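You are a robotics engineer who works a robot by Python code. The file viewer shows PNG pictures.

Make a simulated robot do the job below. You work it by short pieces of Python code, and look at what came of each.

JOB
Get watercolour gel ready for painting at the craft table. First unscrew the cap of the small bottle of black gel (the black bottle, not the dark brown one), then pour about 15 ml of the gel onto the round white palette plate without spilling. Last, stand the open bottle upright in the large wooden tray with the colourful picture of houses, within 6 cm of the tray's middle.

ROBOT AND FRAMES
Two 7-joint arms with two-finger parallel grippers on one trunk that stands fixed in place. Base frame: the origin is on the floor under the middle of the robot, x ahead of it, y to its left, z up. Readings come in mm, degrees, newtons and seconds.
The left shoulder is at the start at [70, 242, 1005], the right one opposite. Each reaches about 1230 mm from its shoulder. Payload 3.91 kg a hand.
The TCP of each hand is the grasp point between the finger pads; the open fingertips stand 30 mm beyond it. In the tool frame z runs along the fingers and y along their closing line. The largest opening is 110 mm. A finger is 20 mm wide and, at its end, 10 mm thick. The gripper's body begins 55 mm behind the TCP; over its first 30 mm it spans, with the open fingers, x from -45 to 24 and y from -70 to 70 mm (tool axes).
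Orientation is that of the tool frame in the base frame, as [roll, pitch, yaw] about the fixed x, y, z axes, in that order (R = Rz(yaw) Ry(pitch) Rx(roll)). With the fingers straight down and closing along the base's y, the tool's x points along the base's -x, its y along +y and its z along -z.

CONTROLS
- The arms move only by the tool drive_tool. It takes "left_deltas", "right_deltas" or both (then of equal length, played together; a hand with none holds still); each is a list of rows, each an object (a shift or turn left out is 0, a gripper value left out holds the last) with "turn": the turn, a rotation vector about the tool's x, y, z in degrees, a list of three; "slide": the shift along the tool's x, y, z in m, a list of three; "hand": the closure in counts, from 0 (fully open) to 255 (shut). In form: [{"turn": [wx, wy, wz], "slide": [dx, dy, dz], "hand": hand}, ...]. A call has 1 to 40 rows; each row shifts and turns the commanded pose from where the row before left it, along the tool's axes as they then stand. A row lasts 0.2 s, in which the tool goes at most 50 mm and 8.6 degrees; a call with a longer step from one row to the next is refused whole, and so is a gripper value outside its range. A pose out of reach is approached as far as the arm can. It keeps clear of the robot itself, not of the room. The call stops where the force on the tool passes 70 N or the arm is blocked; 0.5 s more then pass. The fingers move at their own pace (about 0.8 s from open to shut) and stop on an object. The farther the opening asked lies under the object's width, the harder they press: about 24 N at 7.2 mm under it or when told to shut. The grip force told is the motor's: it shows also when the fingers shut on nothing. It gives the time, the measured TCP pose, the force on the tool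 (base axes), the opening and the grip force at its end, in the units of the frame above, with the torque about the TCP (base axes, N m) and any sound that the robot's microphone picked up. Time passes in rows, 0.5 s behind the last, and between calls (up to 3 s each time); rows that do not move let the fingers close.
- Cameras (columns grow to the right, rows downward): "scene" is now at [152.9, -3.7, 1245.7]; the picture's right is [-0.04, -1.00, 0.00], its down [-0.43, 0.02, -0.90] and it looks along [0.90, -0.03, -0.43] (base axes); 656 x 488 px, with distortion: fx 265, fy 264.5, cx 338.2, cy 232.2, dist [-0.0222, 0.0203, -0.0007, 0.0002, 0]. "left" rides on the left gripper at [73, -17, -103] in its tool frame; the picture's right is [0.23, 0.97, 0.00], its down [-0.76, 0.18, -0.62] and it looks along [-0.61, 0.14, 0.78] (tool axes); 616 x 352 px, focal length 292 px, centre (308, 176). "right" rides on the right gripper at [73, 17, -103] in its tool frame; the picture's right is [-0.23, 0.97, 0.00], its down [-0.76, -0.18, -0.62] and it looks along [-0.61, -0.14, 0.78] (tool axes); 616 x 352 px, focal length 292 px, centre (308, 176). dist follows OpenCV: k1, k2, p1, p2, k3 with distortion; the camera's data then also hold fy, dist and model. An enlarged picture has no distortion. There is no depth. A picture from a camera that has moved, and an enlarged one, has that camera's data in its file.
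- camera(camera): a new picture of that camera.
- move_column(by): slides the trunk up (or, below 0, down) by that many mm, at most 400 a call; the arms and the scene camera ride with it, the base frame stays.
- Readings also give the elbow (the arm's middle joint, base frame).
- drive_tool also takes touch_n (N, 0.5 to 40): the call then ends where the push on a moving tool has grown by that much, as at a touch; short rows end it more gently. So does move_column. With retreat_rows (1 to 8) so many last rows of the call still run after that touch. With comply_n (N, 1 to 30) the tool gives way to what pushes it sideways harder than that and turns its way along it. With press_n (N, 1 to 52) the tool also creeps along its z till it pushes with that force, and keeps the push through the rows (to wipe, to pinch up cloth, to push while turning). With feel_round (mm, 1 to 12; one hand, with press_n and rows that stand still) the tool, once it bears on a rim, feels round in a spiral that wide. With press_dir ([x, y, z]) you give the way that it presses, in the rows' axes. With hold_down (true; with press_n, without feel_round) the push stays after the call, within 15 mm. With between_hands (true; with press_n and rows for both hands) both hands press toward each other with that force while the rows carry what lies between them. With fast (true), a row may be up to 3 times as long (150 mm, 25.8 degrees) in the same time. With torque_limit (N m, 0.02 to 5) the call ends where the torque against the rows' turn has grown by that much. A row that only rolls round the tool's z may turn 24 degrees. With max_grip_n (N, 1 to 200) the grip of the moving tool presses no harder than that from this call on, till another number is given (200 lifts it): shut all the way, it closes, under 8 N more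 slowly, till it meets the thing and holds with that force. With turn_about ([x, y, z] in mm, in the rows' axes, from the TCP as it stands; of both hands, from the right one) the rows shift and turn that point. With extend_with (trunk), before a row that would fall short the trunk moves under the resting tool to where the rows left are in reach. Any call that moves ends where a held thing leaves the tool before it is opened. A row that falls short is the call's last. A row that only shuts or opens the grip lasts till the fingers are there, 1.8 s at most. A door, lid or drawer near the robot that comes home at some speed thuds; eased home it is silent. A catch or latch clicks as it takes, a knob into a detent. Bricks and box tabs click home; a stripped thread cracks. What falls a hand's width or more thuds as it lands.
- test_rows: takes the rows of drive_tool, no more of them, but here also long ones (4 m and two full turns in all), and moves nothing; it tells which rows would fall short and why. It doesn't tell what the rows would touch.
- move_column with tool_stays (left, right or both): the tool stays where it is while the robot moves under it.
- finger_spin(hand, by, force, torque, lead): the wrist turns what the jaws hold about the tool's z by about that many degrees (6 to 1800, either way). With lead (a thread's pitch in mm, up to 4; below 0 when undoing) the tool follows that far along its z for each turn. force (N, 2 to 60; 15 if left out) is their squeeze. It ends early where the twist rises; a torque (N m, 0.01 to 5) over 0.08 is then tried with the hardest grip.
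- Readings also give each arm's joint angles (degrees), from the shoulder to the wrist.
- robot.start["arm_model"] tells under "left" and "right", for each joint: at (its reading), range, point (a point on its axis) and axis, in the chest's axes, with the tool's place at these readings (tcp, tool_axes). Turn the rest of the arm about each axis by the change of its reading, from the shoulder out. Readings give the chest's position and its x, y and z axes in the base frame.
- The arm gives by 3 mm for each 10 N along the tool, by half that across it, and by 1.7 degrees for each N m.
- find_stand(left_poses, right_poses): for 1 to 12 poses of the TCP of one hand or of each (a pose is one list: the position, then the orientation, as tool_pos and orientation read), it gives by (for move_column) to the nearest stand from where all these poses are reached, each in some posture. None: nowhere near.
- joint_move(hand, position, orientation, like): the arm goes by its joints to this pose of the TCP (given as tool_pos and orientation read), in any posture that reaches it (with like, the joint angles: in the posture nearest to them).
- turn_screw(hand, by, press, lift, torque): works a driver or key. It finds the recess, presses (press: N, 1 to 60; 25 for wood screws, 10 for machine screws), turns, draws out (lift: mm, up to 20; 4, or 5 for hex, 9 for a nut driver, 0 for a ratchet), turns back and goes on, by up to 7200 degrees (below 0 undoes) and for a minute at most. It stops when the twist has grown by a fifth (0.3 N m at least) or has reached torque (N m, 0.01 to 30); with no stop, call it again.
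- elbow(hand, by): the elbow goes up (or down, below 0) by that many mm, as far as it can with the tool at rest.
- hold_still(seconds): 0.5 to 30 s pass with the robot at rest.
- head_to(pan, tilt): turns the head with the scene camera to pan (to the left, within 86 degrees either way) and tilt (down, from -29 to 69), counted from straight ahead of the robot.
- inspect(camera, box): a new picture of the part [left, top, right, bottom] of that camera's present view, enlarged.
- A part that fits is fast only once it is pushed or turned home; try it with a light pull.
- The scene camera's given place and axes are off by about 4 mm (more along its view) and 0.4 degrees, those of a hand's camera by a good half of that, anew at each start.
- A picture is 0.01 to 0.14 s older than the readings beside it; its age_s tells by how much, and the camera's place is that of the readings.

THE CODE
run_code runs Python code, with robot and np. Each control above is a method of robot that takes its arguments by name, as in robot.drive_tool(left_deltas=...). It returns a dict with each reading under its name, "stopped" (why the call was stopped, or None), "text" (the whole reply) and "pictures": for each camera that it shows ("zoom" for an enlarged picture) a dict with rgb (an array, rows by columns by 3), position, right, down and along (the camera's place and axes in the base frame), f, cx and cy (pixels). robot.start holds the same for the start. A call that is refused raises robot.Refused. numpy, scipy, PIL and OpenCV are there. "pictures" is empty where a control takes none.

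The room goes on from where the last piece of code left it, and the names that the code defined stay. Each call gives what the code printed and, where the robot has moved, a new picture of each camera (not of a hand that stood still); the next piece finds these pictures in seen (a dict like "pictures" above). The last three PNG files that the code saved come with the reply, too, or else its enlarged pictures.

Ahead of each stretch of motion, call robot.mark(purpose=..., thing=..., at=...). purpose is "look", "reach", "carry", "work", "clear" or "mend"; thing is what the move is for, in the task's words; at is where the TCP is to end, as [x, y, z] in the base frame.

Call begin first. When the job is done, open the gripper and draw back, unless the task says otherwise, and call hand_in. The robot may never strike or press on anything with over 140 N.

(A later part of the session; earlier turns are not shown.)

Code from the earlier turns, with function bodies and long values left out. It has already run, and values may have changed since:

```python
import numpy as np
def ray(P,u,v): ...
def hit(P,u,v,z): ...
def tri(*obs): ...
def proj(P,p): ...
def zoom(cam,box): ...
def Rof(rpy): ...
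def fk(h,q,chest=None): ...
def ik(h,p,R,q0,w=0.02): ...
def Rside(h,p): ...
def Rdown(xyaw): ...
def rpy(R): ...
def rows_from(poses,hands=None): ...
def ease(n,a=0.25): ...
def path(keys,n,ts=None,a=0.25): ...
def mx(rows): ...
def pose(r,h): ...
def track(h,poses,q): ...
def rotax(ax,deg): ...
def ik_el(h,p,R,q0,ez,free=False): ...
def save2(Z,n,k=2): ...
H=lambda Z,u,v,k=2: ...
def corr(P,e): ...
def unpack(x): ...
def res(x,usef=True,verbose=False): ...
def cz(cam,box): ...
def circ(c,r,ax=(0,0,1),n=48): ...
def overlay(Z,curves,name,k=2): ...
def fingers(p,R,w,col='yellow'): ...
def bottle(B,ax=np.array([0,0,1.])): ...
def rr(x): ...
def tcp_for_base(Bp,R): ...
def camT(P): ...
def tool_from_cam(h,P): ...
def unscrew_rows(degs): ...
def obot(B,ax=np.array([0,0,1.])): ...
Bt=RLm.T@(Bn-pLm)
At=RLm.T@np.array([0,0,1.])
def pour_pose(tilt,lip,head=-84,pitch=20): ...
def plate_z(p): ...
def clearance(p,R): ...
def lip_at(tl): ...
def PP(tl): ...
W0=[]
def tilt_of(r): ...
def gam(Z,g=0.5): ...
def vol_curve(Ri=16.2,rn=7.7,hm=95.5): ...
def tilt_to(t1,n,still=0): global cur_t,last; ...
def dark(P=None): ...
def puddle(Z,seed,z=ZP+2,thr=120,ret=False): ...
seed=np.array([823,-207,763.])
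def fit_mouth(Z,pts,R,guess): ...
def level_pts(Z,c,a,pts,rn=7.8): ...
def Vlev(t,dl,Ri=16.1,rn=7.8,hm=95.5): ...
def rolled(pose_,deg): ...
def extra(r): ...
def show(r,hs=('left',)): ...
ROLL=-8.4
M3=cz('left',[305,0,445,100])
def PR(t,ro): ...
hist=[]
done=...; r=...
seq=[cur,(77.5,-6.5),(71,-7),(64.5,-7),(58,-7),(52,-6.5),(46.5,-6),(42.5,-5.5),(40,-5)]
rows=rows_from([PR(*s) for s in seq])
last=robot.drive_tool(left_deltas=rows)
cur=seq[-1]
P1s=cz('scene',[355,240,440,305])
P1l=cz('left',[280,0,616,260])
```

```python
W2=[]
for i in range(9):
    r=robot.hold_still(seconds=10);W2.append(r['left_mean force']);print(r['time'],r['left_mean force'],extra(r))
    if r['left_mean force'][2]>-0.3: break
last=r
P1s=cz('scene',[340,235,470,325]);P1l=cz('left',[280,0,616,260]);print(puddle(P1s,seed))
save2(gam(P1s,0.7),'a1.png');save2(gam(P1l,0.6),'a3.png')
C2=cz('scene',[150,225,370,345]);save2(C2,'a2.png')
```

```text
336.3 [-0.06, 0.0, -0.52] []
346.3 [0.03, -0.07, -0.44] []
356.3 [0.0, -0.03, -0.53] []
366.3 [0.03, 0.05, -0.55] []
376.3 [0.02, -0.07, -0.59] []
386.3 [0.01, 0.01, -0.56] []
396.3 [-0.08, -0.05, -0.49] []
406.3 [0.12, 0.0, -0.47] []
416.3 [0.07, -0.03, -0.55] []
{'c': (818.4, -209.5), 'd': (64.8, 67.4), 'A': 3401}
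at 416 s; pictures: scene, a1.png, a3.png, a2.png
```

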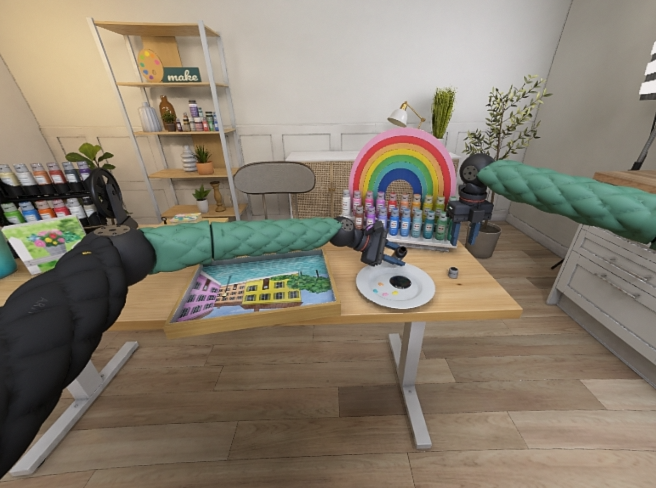

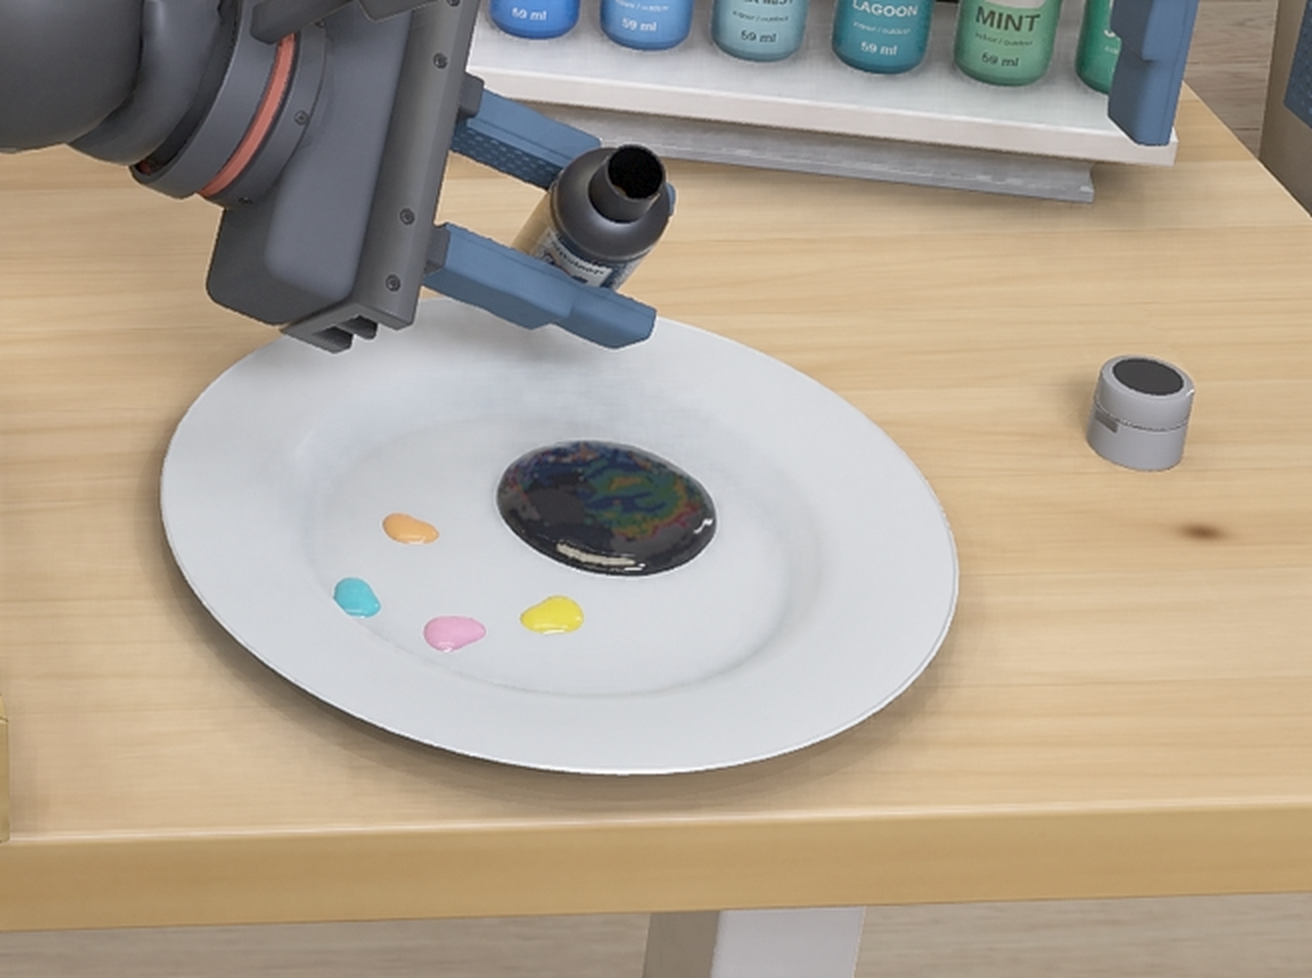

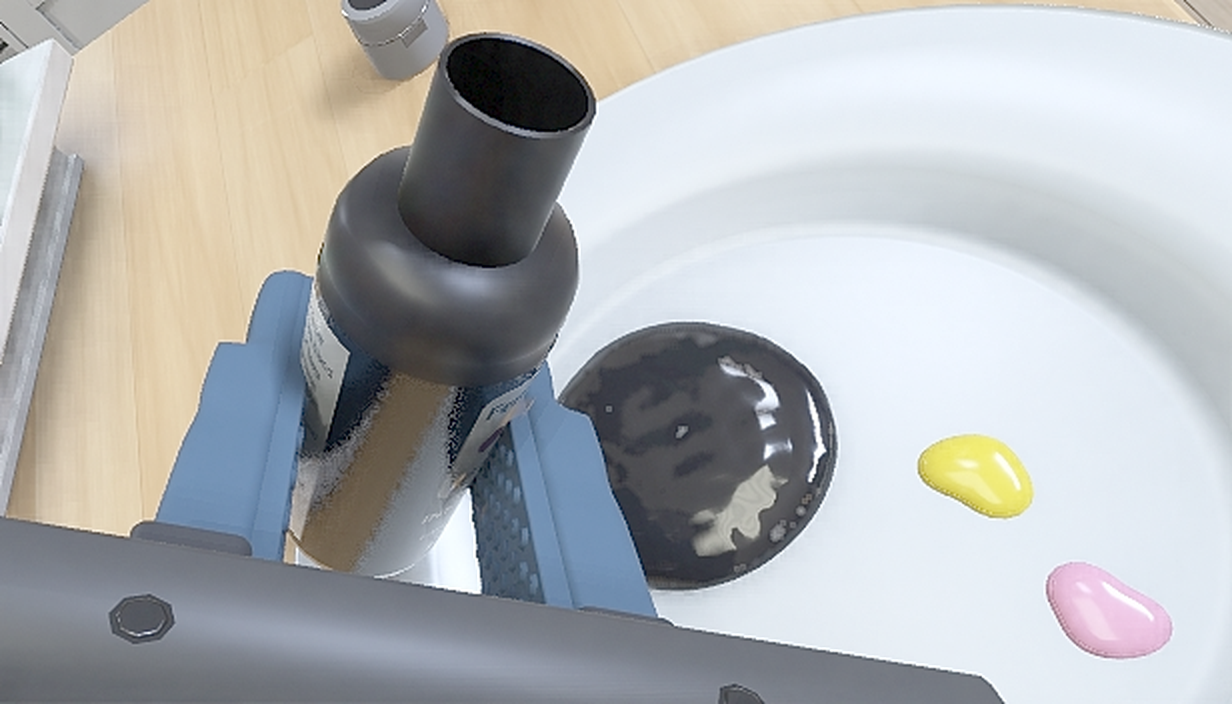

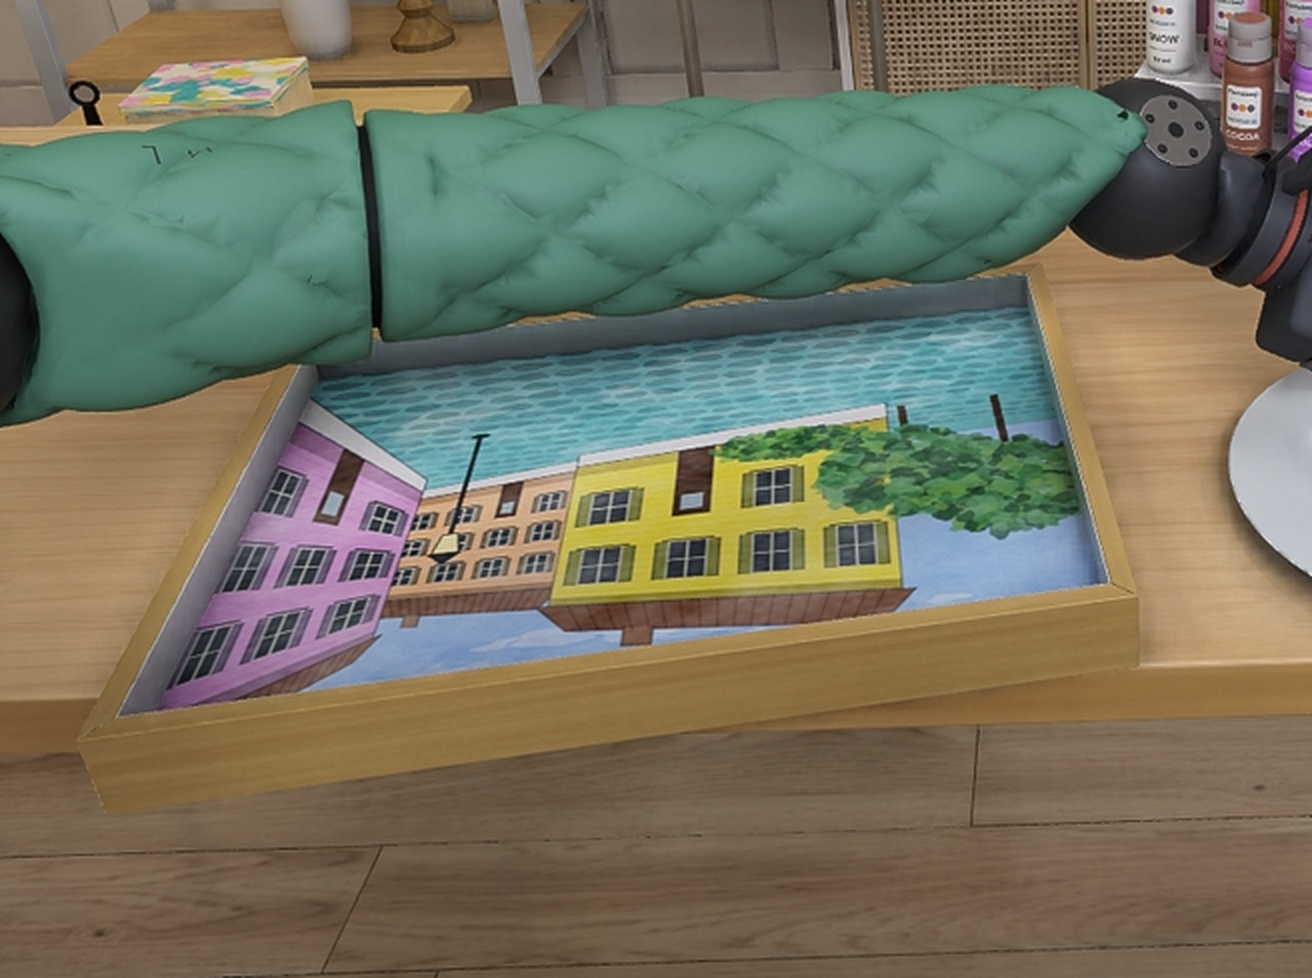

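```python
print(np.mean(W0,0)[2]-np.mean(W2,0)[2])
c0,c1,c2=hit(*H(C2,78,740),795.5),hit(*H(C2,1138,596),795.5),hit(*H(C2,1042,265),795.5)
TC=[c0,c1,c2,c0+c2-c1];TM=(c0+c2)/2;print(np.round(TC,1),TM)
pL,RL=pose(last,'left')
for ht in (-72,-80,-88):
    Rt=Rside(ht,19.9);Bf=np.array([TM[0],TM[1]-5,772.]);pt=Bf-Rt@Bt
    keys=[(pL,RL),(np.array([850,-150,868.]),Rside(-84,20)@rotax([0,0,1],12)),(np.array([832,0,878.]),Rside((ht-84)/2,19.9)),(pt+[3,-30,50],Rt),(pt+[0,0,12],Rt)]
    pl=path(keys,22)
    T=track('left',pl,np.array(last['left_joint angles']))
    print(ht,mx(rows_from(pl)))
    for (q,e) in T[::5]+T[-1:]: print('  ',q.round(),round(e,1),fk('left',q)[2][3].round(),fk('left',q)[2][4].round(),fk('left',q)[2][5].round())
    print(robot.test_rows(left_deltas=rows_from(pl+[(pt-[0,0,10],Rt),(pt-60*Rt[:,2],Rt),(pt-90*Rt[:,2]+[0,0,110],Rt)]))['text'])
```

```text
-0.17277777777777792
[[627.8 388.5 795.5]
 [691.7 -22.5 795.5]
 [984.5  22.2 795.5]
 [920.6 433.3 795.5]] [806.14347997 205.38555461 795.5       ]
-72 (np.float64(39.2), np.float64(5.7))
   [ 90.  20. -99.  83. 140. -30.  80.] 0.0 [591. 392. 997.] [696. 269. 974.] [850. -29. 924.]
   [ 91.  22. -99.  85. 145. -27.  90.] 0.0 [ 586.  409. 1005.] [691. 286. 982.] [845. -13. 930.]
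   [  93.   31. -102.   93.  154.  -21.  106.] 0.0 [ 553.  487. 1026.] [661. 366. 999.] [819.  72. 938.]
   [  96.   48. -105.  103.  156.  -23.  110.] 0.0 [ 456.  622. 1035.] [ 579.  518. 1005.] [777. 249. 940.]
   [  92.   59. -103.  104.  157.  -27.  104.] 0.0 [ 380.  688. 1007.] [516. 603. 974.] [750. 367. 905.]
   [  90.   60. -103.  104.  157.  -28.  102.] 0.0 [375. 691. 997.] [512. 608. 961.] [749. 376. 888.]
every row is in reach
-80 (np.float64(39.2), np.float64(5.7))
   [ 90.  20. -99.  83. 140. -30.  80.] 0.0 [591. 392. 997.] [696. 269. 974.] [850. -29. 924.]
   [ 91.  22. -99.  85. 145. -27.  90.] 0.0 [ 586.  409. 1005.] [691. 286. 982.] [845. -13. 930.]
   [  93.   31. -101.   92.  154.  -24.  105.] 0.0 [ 554.  486. 1022.] [662. 366. 996.] [824.  73. 938.]
   [  93.   48. -102.  100.  157.  -30.  106.] 0.0 [ 461.  618. 1021.] [587. 517. 995.] [794. 253. 940.]
   [  90.   58. -100.  100.  158.  -37.   99.] 0.0 [390. 680. 996.] [530. 600. 966.] [775. 373. 905.]
   [  88.   58. -100.  100.  159.  -37.   98.] 0.0 [386. 683. 987.] [527. 606. 954.] [774. 383. 888.]
every row is in reach
-88 (np.float64(39.2), np.float64(5.7))
   [ 90.  20. -99.  83. 140. -30.  80.] 0.0 [591. 392. 997.] [696. 269. 974.] [850. -29. 924.]
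   [ 91.  22. -99.  85. 145. -27.  90.] 0.0 [ 586.  409. 1005.] [691. 286. 982.] [845. -13. 930.]
   [  92.   30. -100.   91.  154.  -26.  104.] 0.0 [ 555.  485. 1018.] [664. 365. 993.] [828.  73. 938.]
   [ 92.  47. -99.  97. 158. -37. 103.] 0.0 [ 468.  611. 1011.] [597. 513. 988.] [812. 255. 940.]
   [ 88.  56. -98.  96. 159. -47.  96.] 0.0 [404. 669. 989.] [547. 595. 961.] [801. 376. 905.]
   [ 87.  56. -98.  96. 160. -47.  94.] 0.0 [400. 672. 981.] [544. 600. 950.] [800. 385. 888.]
every row is in reach
at 416 s; pictures: scene
```

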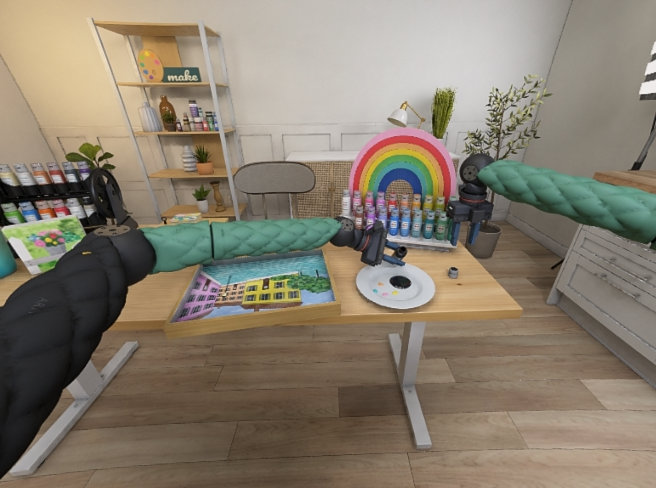

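```python
ht=-76;Rt=Rside(ht,19.9);Bf=np.array([TM[0],TM[1]-5,772.]);pt=Bf-Rt@Bt
print('upright check',(Rt@At).round(3))
keys=[(pL,RL),(np.array([850,-150,868.]),Rside(-84,20)@rotax([0,0,1],12)),(np.array([832,0,878.]),Rside(-80,19.9)),(pt+[3,-30,52],Rt),(pt+[0,0,14],Rt)]
pl=path(keys,24);rows=rows_from(pl);print(mx(rows),min(min(clearance(*x).values()) for x in pl[:8]))
robot.mark(purpose='carry',thing='open black gel bottle to the wooden tray',at=[float(v) for v in pt])
last=robot.drive_tool(left_deltas=rows);show(last);print(pt,tilt_of(last))
B1=cz('left',[150,0,520,230]);B2=cz('scene',[130,190,370,345]);save2(B1,'a1.png');save2(B2,'a2.png')
```

```text
upright check [0.001 0.    1.   ]
(np.float64(35.9), np.float64(5.2)) 33.9
t 422.3 stopped None chest [8.9, -0.3, 1010.3]
left [805.8, 203.2, 824.5] [180.0, -70.1, -75.8] F [0.0, 0.4, -0.8] T [-0.03, 0.0, 0.0] w 29.7 gf 23.5 
   q [77.9, 59.9, -86.6, 103.1, 144.8, -34.5, 109.9] elbow [363.3, 691.8, 949.7]
   EXTRA []
[804.55011572 206.50987998 811.60004835] 0.03403795119109085
at 423 s; pictures: scene, left, a1.png, a2.png
```

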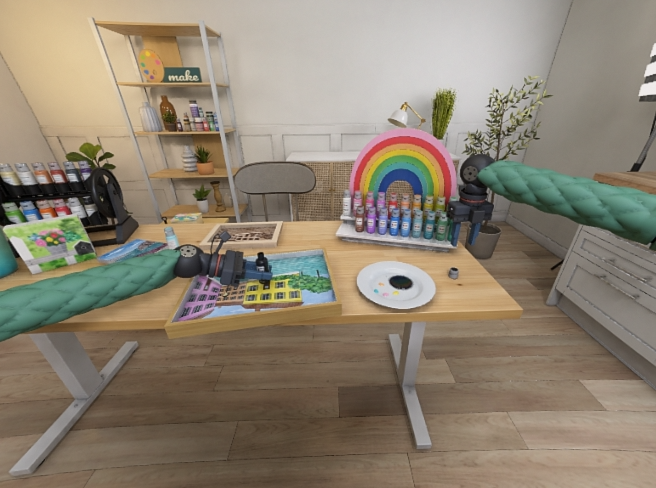

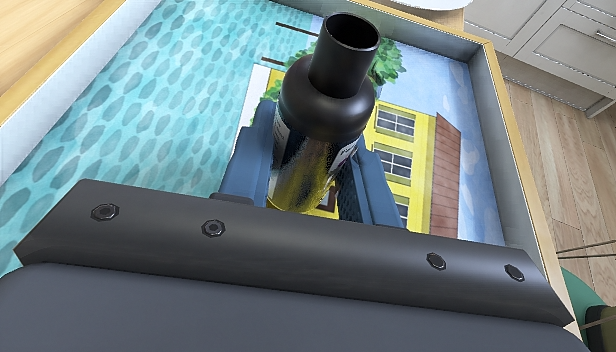

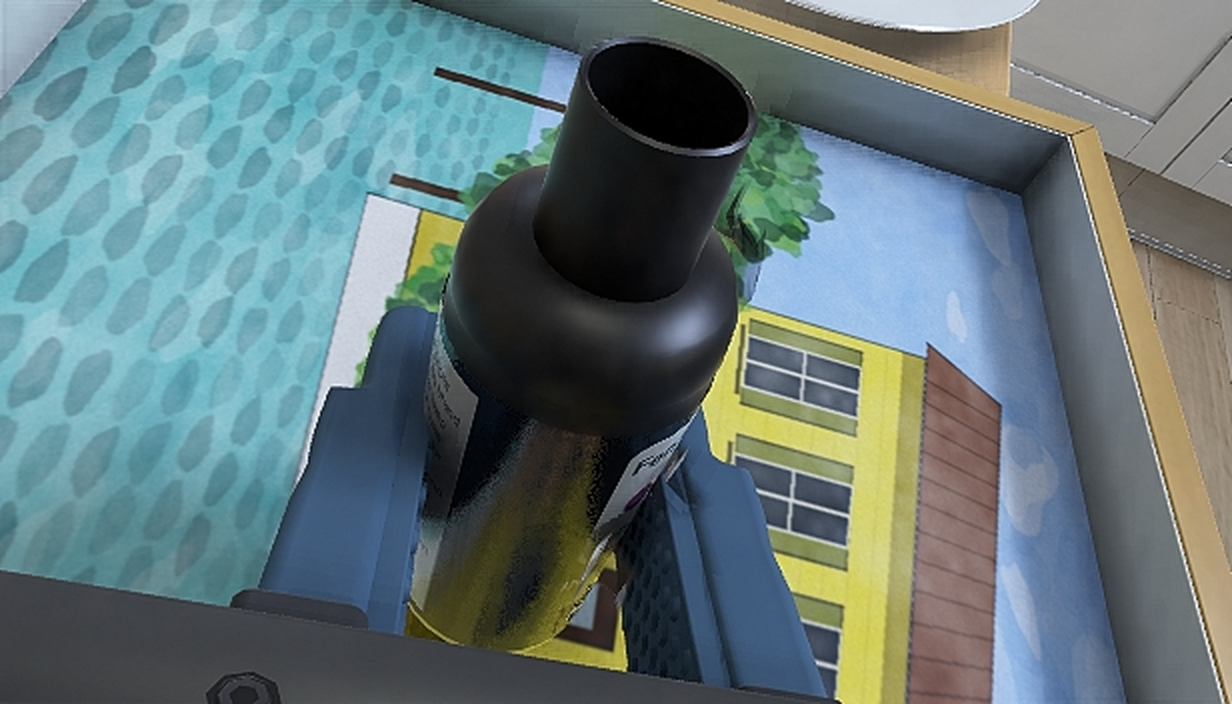

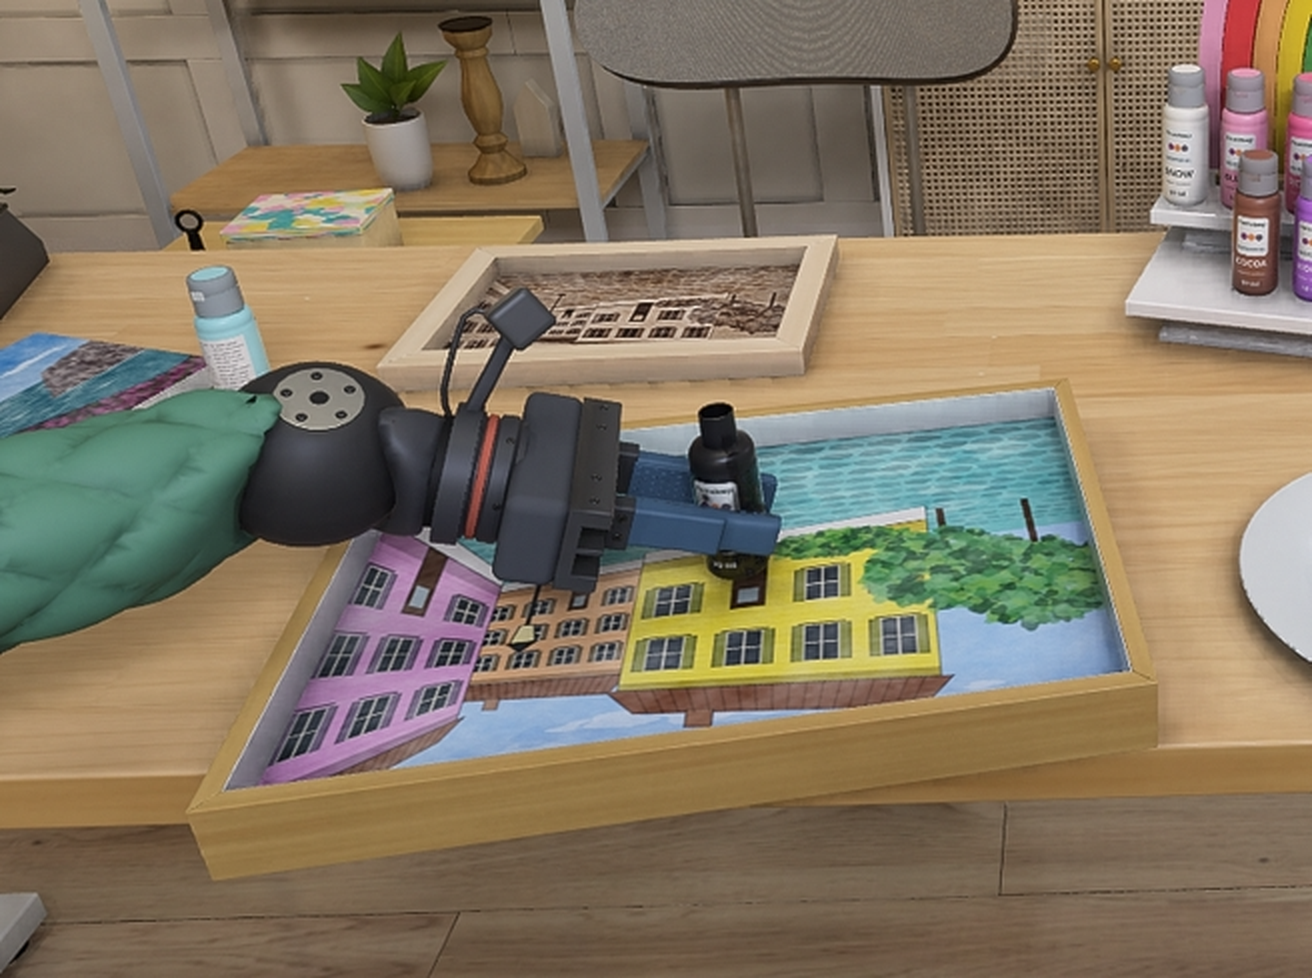

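```python
fl=[tri(H(B1,436,72),H(B2,1024,499)),tri(H(B1,391,179),H(B2,939,509)),tri(H(B1,1001,405),H(B2,952,676))];print(fl)
zf=float(np.median([f[0][2] for f in fl]))
pL,RL=pose(last,'left');gap=(pL+RL@Bt)[2]-zf;print(zf,gap)
dn=RL.T@np.array([0,0,-0.001])
steps=[4]*int(max(0,gap-5)//4)+[1.5]*9
last=robot.drive_tool(left_deltas=[{'slide':[float(v) for v in dn*s]} for s in steps],touch_n=3);show(last)
r=robot.hold_still(seconds=1);print(r['left_mean force'],extra(r),pose(r,'left')[0]+pose(r,'left')[1]@Bt,tilt_of(r));last=r
B2=cz('scene',[215,235,305,305]);save2(B2,'a2.png')
```

```text
[(array([878.5,  47.2, 776.4]), [1.2, 1.2]), (array([871. ,  96.3, 776.1]), [1.5, 1.5]), (array([708.6,  81.1, 780.9]), [7.8, 7.8])]
776.4 8.49995165354278
t 425.0 stopped stopped in row 9 (left hand): the force on the tool changed by as much as was asked; the commanded pose now lies on the row's line, as far along as the tool got chest [9.2, -0.7, 1007.1]
left [805.5, 203.4, 815.2] [179.9, -70.1, -75.7] F [-0.2, 0.3, -0.5] T [0.0, -0.01, -0.05] w 29.7 gf 24.0 
   q [75.6, 59.7, -84.3, 103.0, 143.1, -34.9, 110.5] elbow [365.7, 691.5, 936.3]
   EXTRA ["stopped in row 9 (left hand): the force on the tool changed by as much as was asked; the commanded pose now lies on the row's line, as far along as the tool got"]
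[0.17, -0.29, 0.73] [] [807.142641   199.73423572 775.18893131] 0.14309955903515664
at 426 s; pictures: scene, left, a2.png
```

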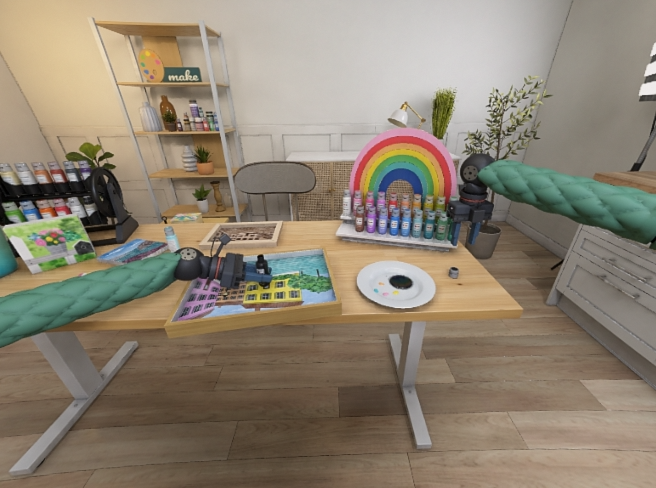

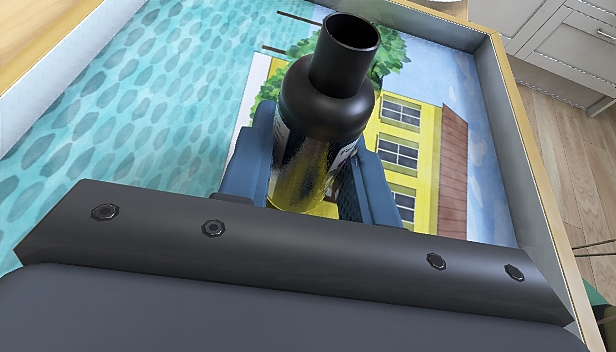

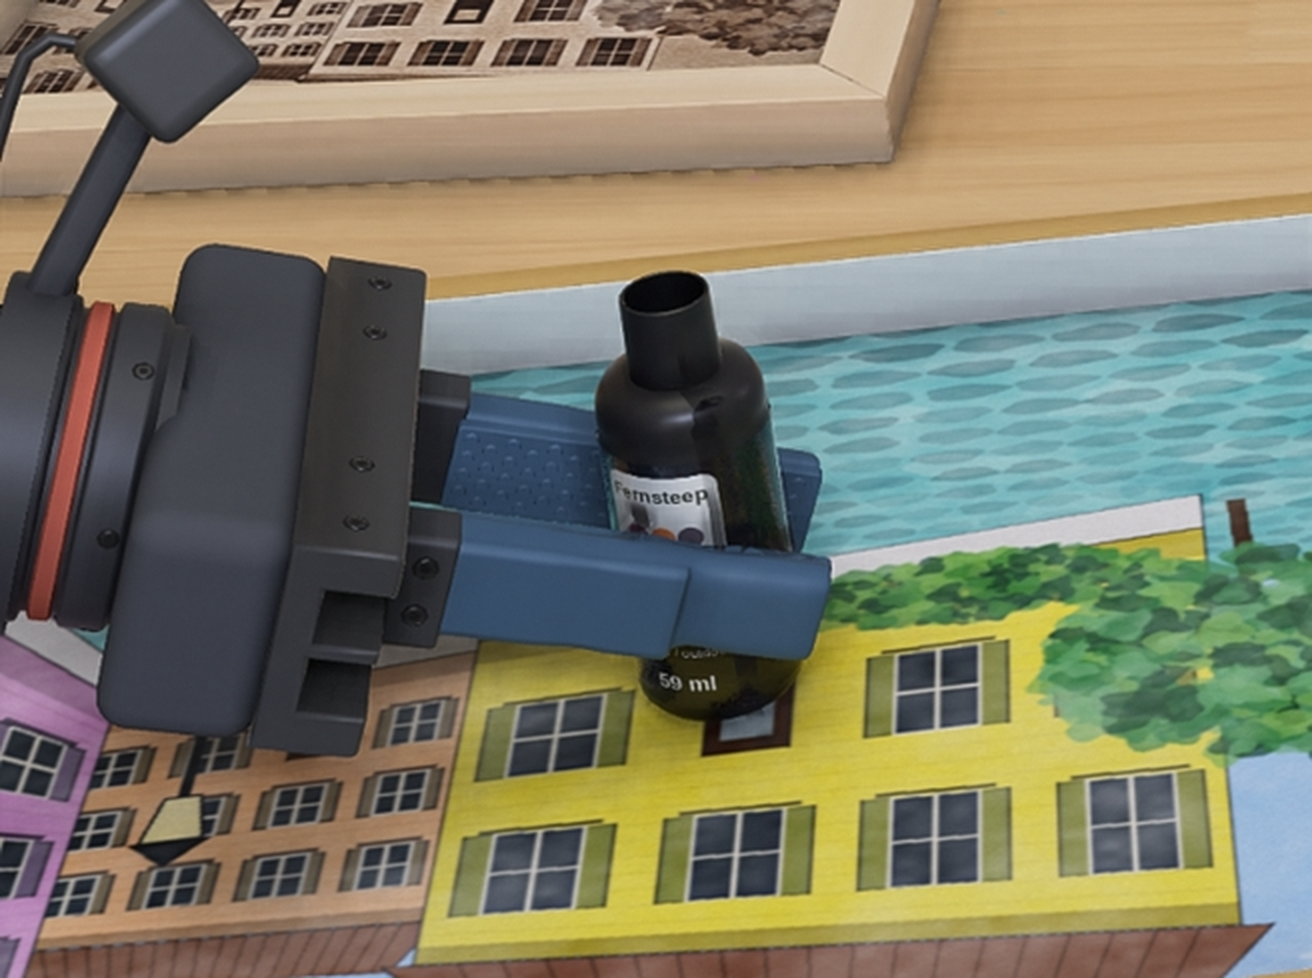

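```python
pL,RL=pose(last,'left')
p1=pL-58*RL[:,2]+[0,0,6];p2=pL-105*RL[:,2]+[-15,0,105]
pl=[(pL,RL)]*3+path([(pL,RL),(p1,RL),(p2,RL)],11)
rows=rows_from(pl,[105]*(len(pl)-1));print(mx(rows))
t=robot.test_rows(left_deltas=rows)['text'];print(t)
if t.startswith('every'):
    robot.mark(purpose='clear',thing='open black gel bottle',at=[float(v) for v in p2])
    last=robot.drive_tool(left_deltas=rows);show(last,('left','right'))
    r=robot.hold_still(seconds=2);print(extra(r))
    F1=cz('scene',[150,215,370,345]);F2=cz('scene',[330,170,500,320]);F3=cz('scene',[0,160,240,340])
    save2(F1,'a1.png');save2(F2,'a2.png');save2(F3,'a3.png')
```

```text
(np.float64(23.9), np.float64(0.0))
every row is in reach
t 430.1 stopped None chest [9.5, 0.6, 1006.3]
left [766.7, 301.2, 957.4] [179.8, -70.0, -75.5] F [-0.1, 0.1, -0.7] T [-0.02, 0.0, -0.02] w 64.7 gf 0.1 
   q [84.7, 69.8, -81.0, 106.2, 145.9, -45.7, 117.3] elbow [292.6, 737.7, 994.4]
right [850.0, -389.6, 904.9] [179.7, -0.3, 4.7] F [0.3, -0.3, -1.1] T [0.01, 0.03, -0.02] w 44.8 gf 0.1 
   q [95.3, 53.6, -87.4, 90.0, 92.5, -96.4, -148.2] elbow [419.3, -660.1, 1040.6]
   EXTRA []
[]
at 432 s; pictures: scene, left, a1.png, a2.png, a3.png
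```

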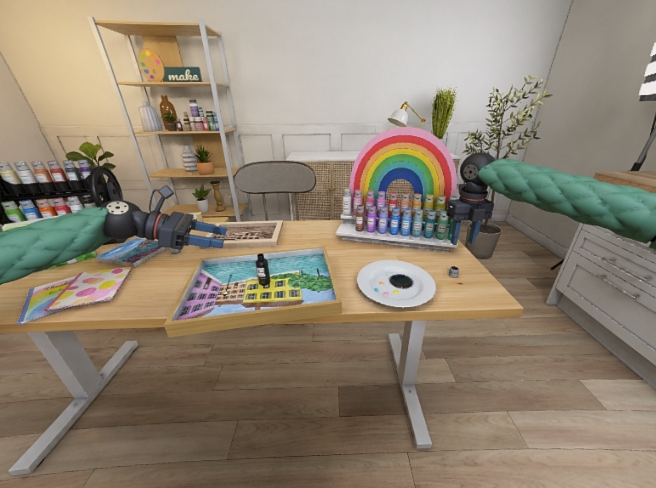

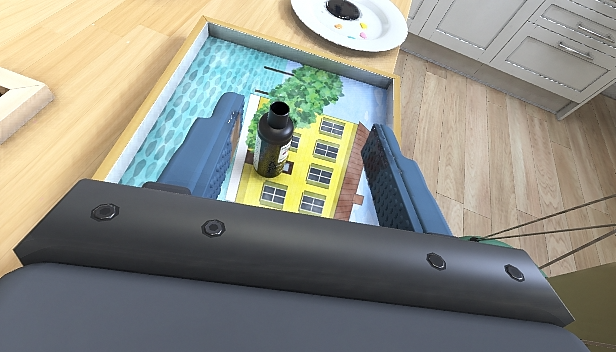

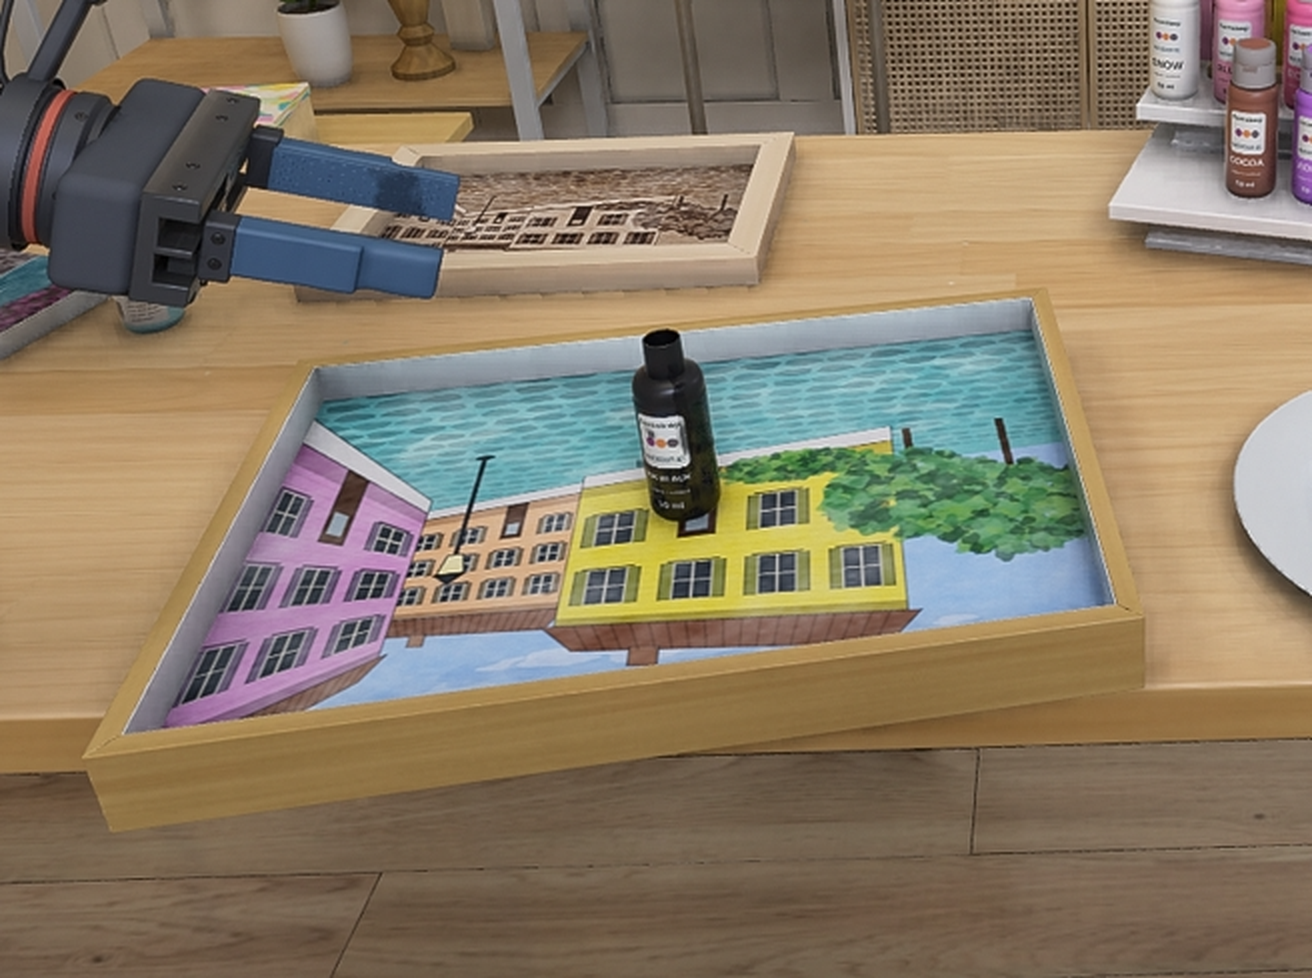

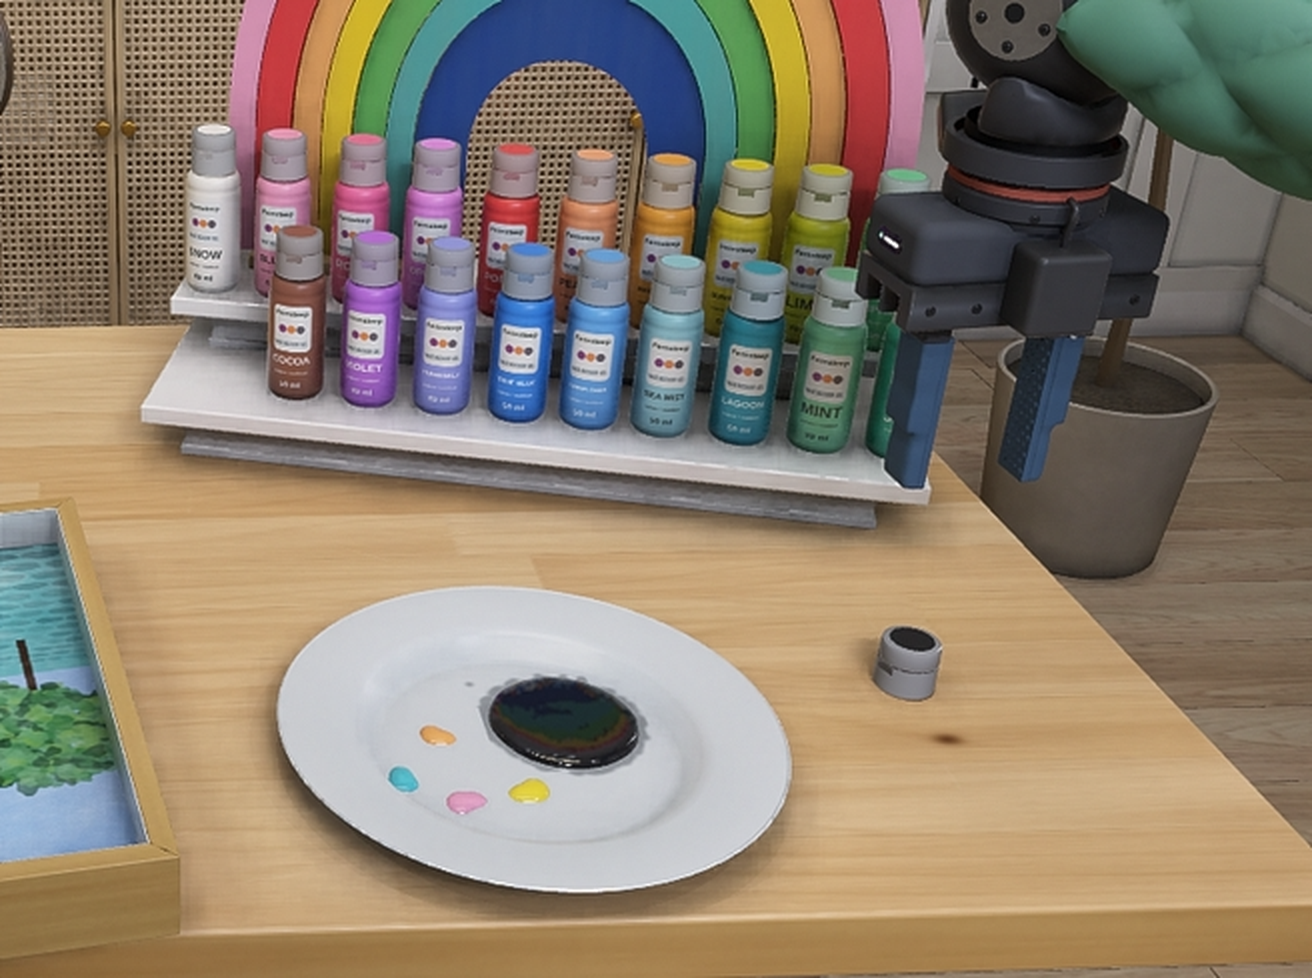

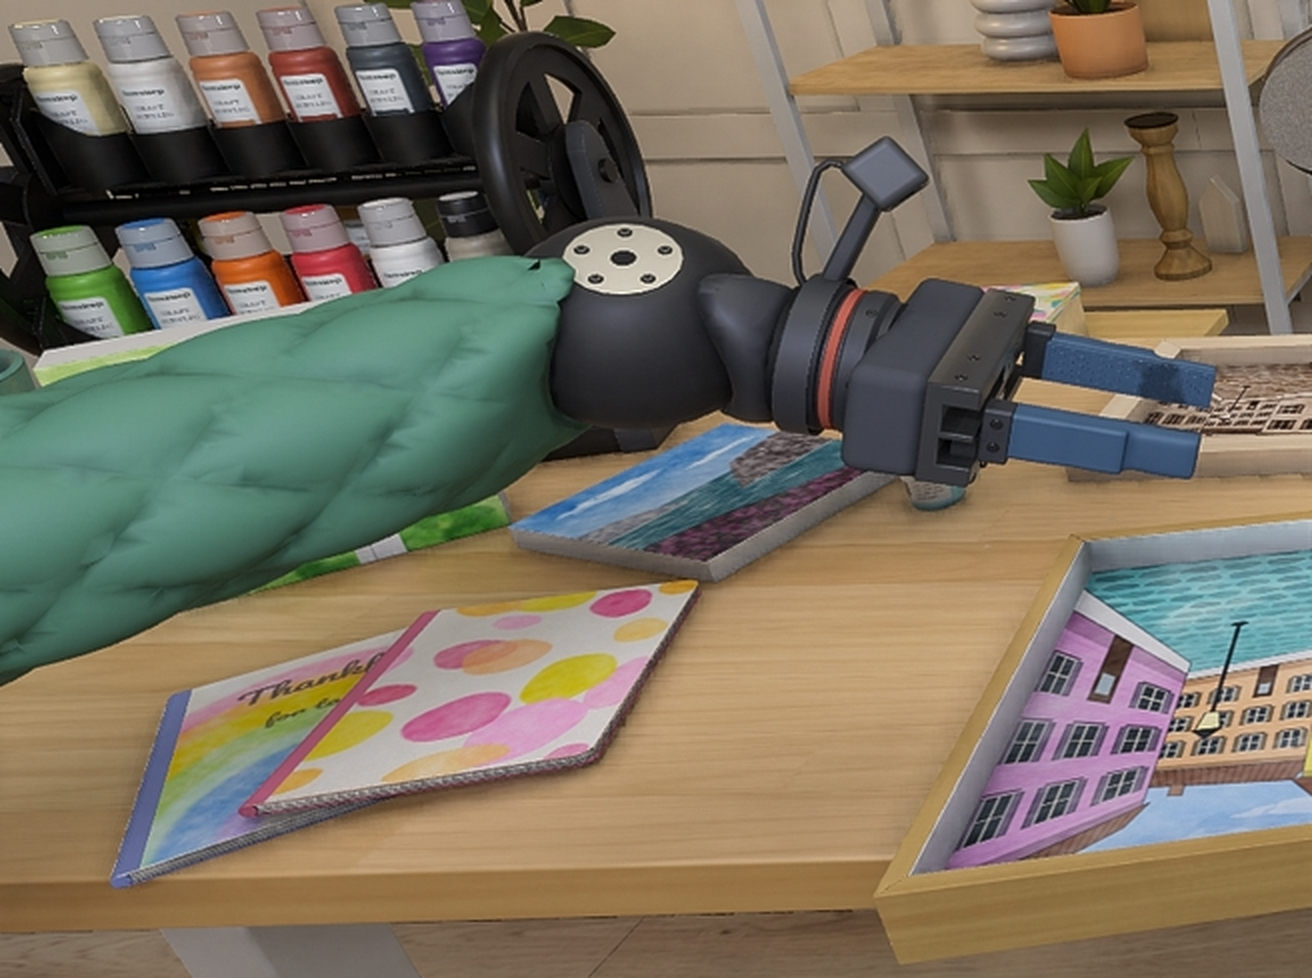

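```python
cs=[hit(*H(F1,u,v),795.5) for u,v in [(83,757),(1143,617),(1046,289),(300,362)]];mid=np.mean(cs,0)
G=cz('left',[200,60,380,200])
mouth=hit(*H(F1,661,337),775.5+95.5);print('tray middle',mid.round(1),'mouth',mouth.round(1),'off',np.linalg.norm((mouth-mid)[:2]).round(1))
Zs=cz('scene',[365,250,435,302]);print(puddle(Zs,seed))
G2=cz('scene',[235,245,295,295]);overlay(G2,obot(np.array([mouth[0],mouth[1],775.5]))[:2],'a1.png');save2(Zs,'a2.png');save2(G,'a3.png')
```

```text
tray middle [806.2 205.5 795.5] mouth [808.9 199.9 871. ] off 6.2
{'c': (817.6, -209.3), 'd': (69.3, 70.9), 'A': 3844}
at 432 s; pictures: a1.png, a2.png, a3.png
```

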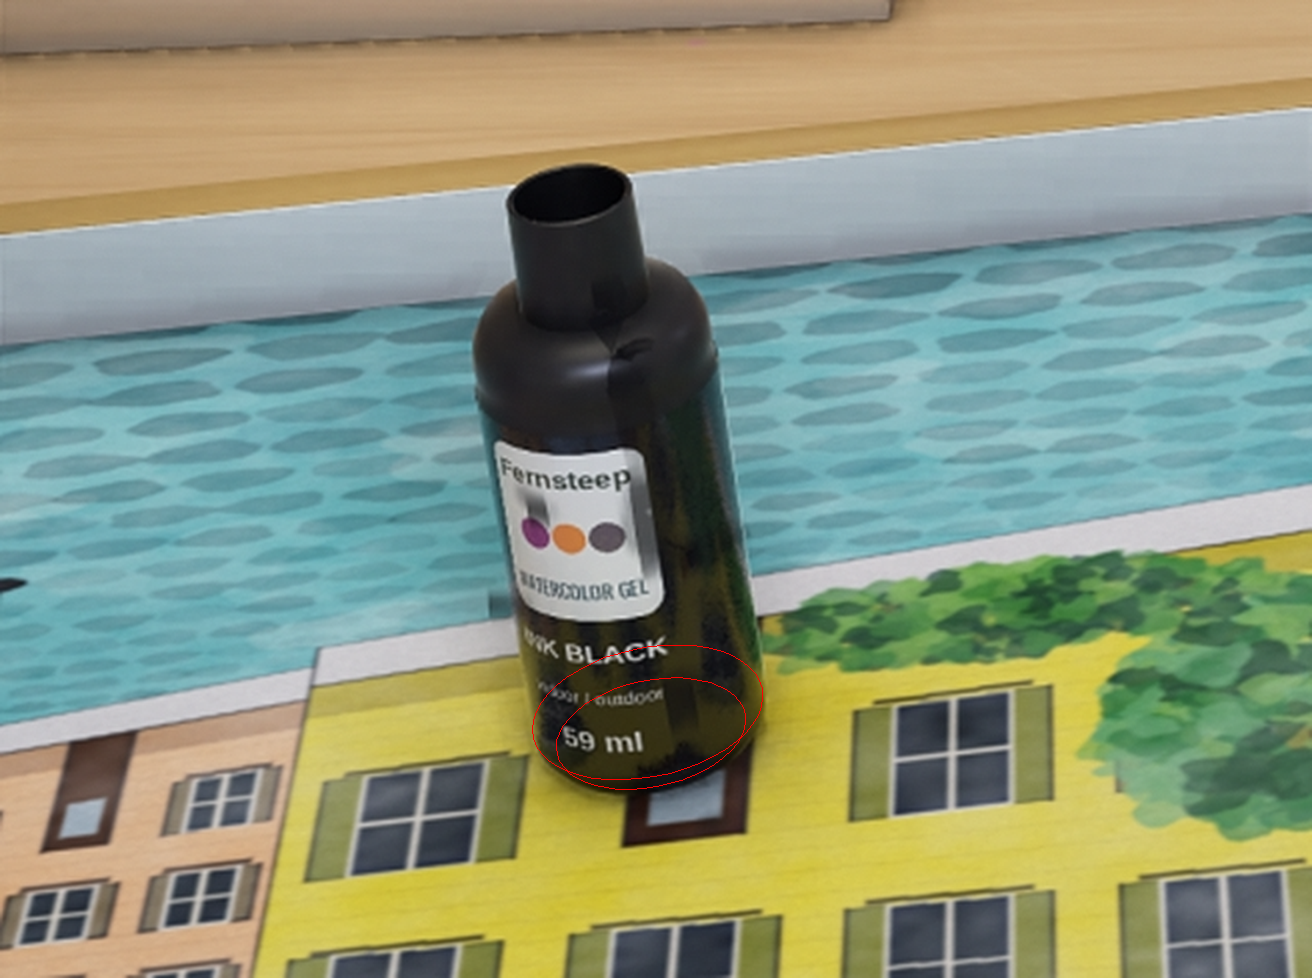

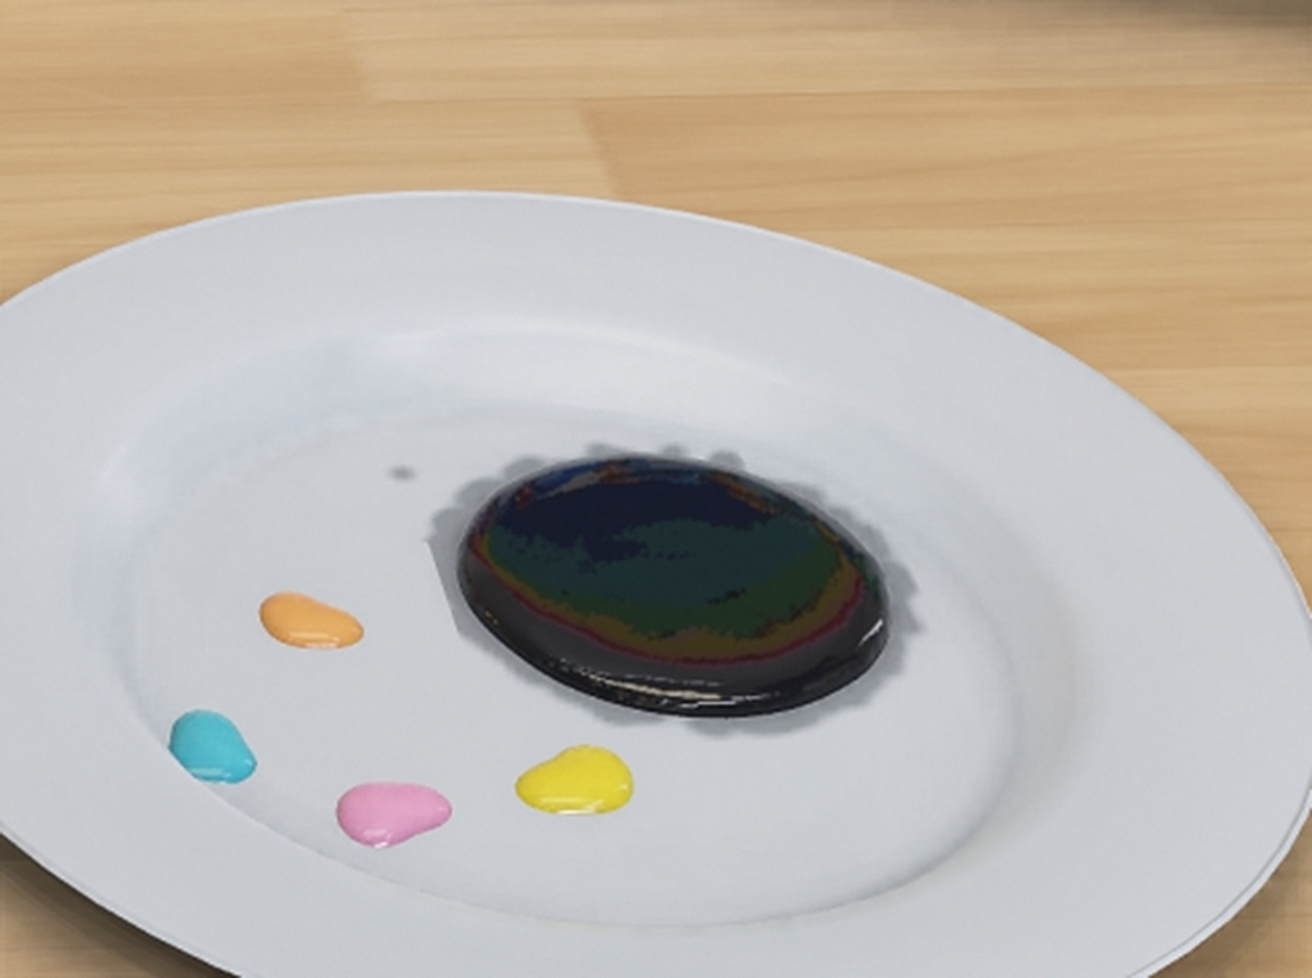

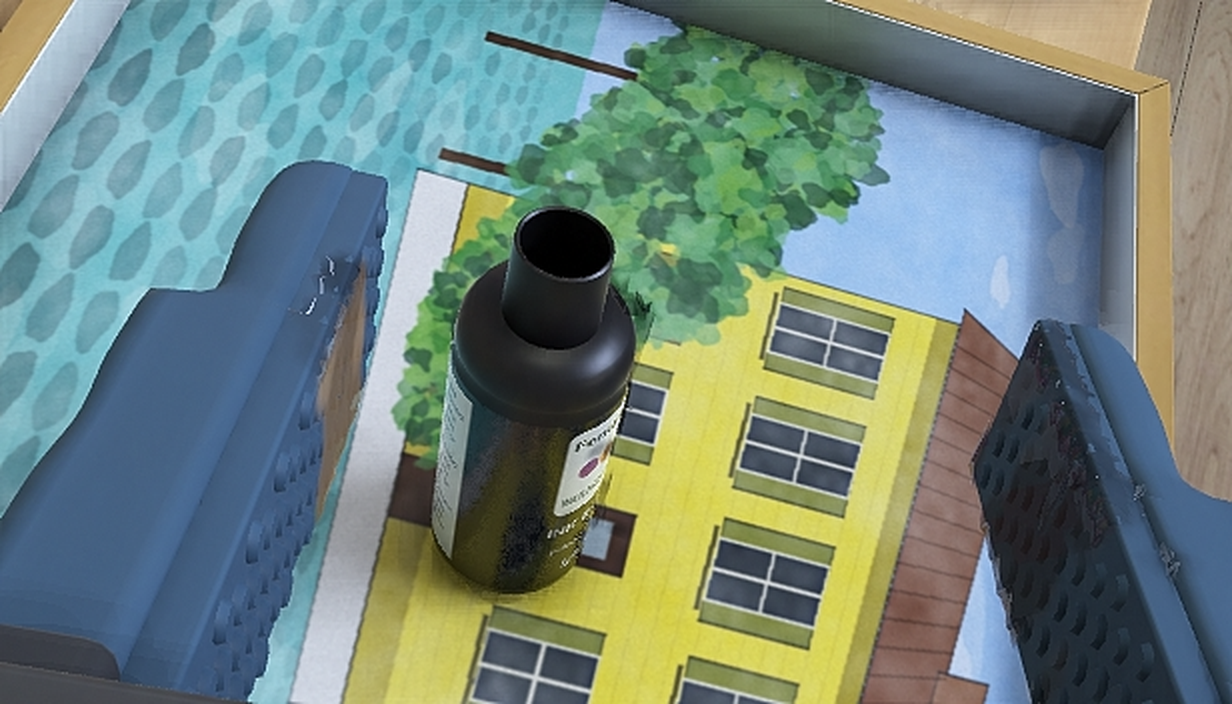

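Request:
hand_in()

```text
Handed in.
```

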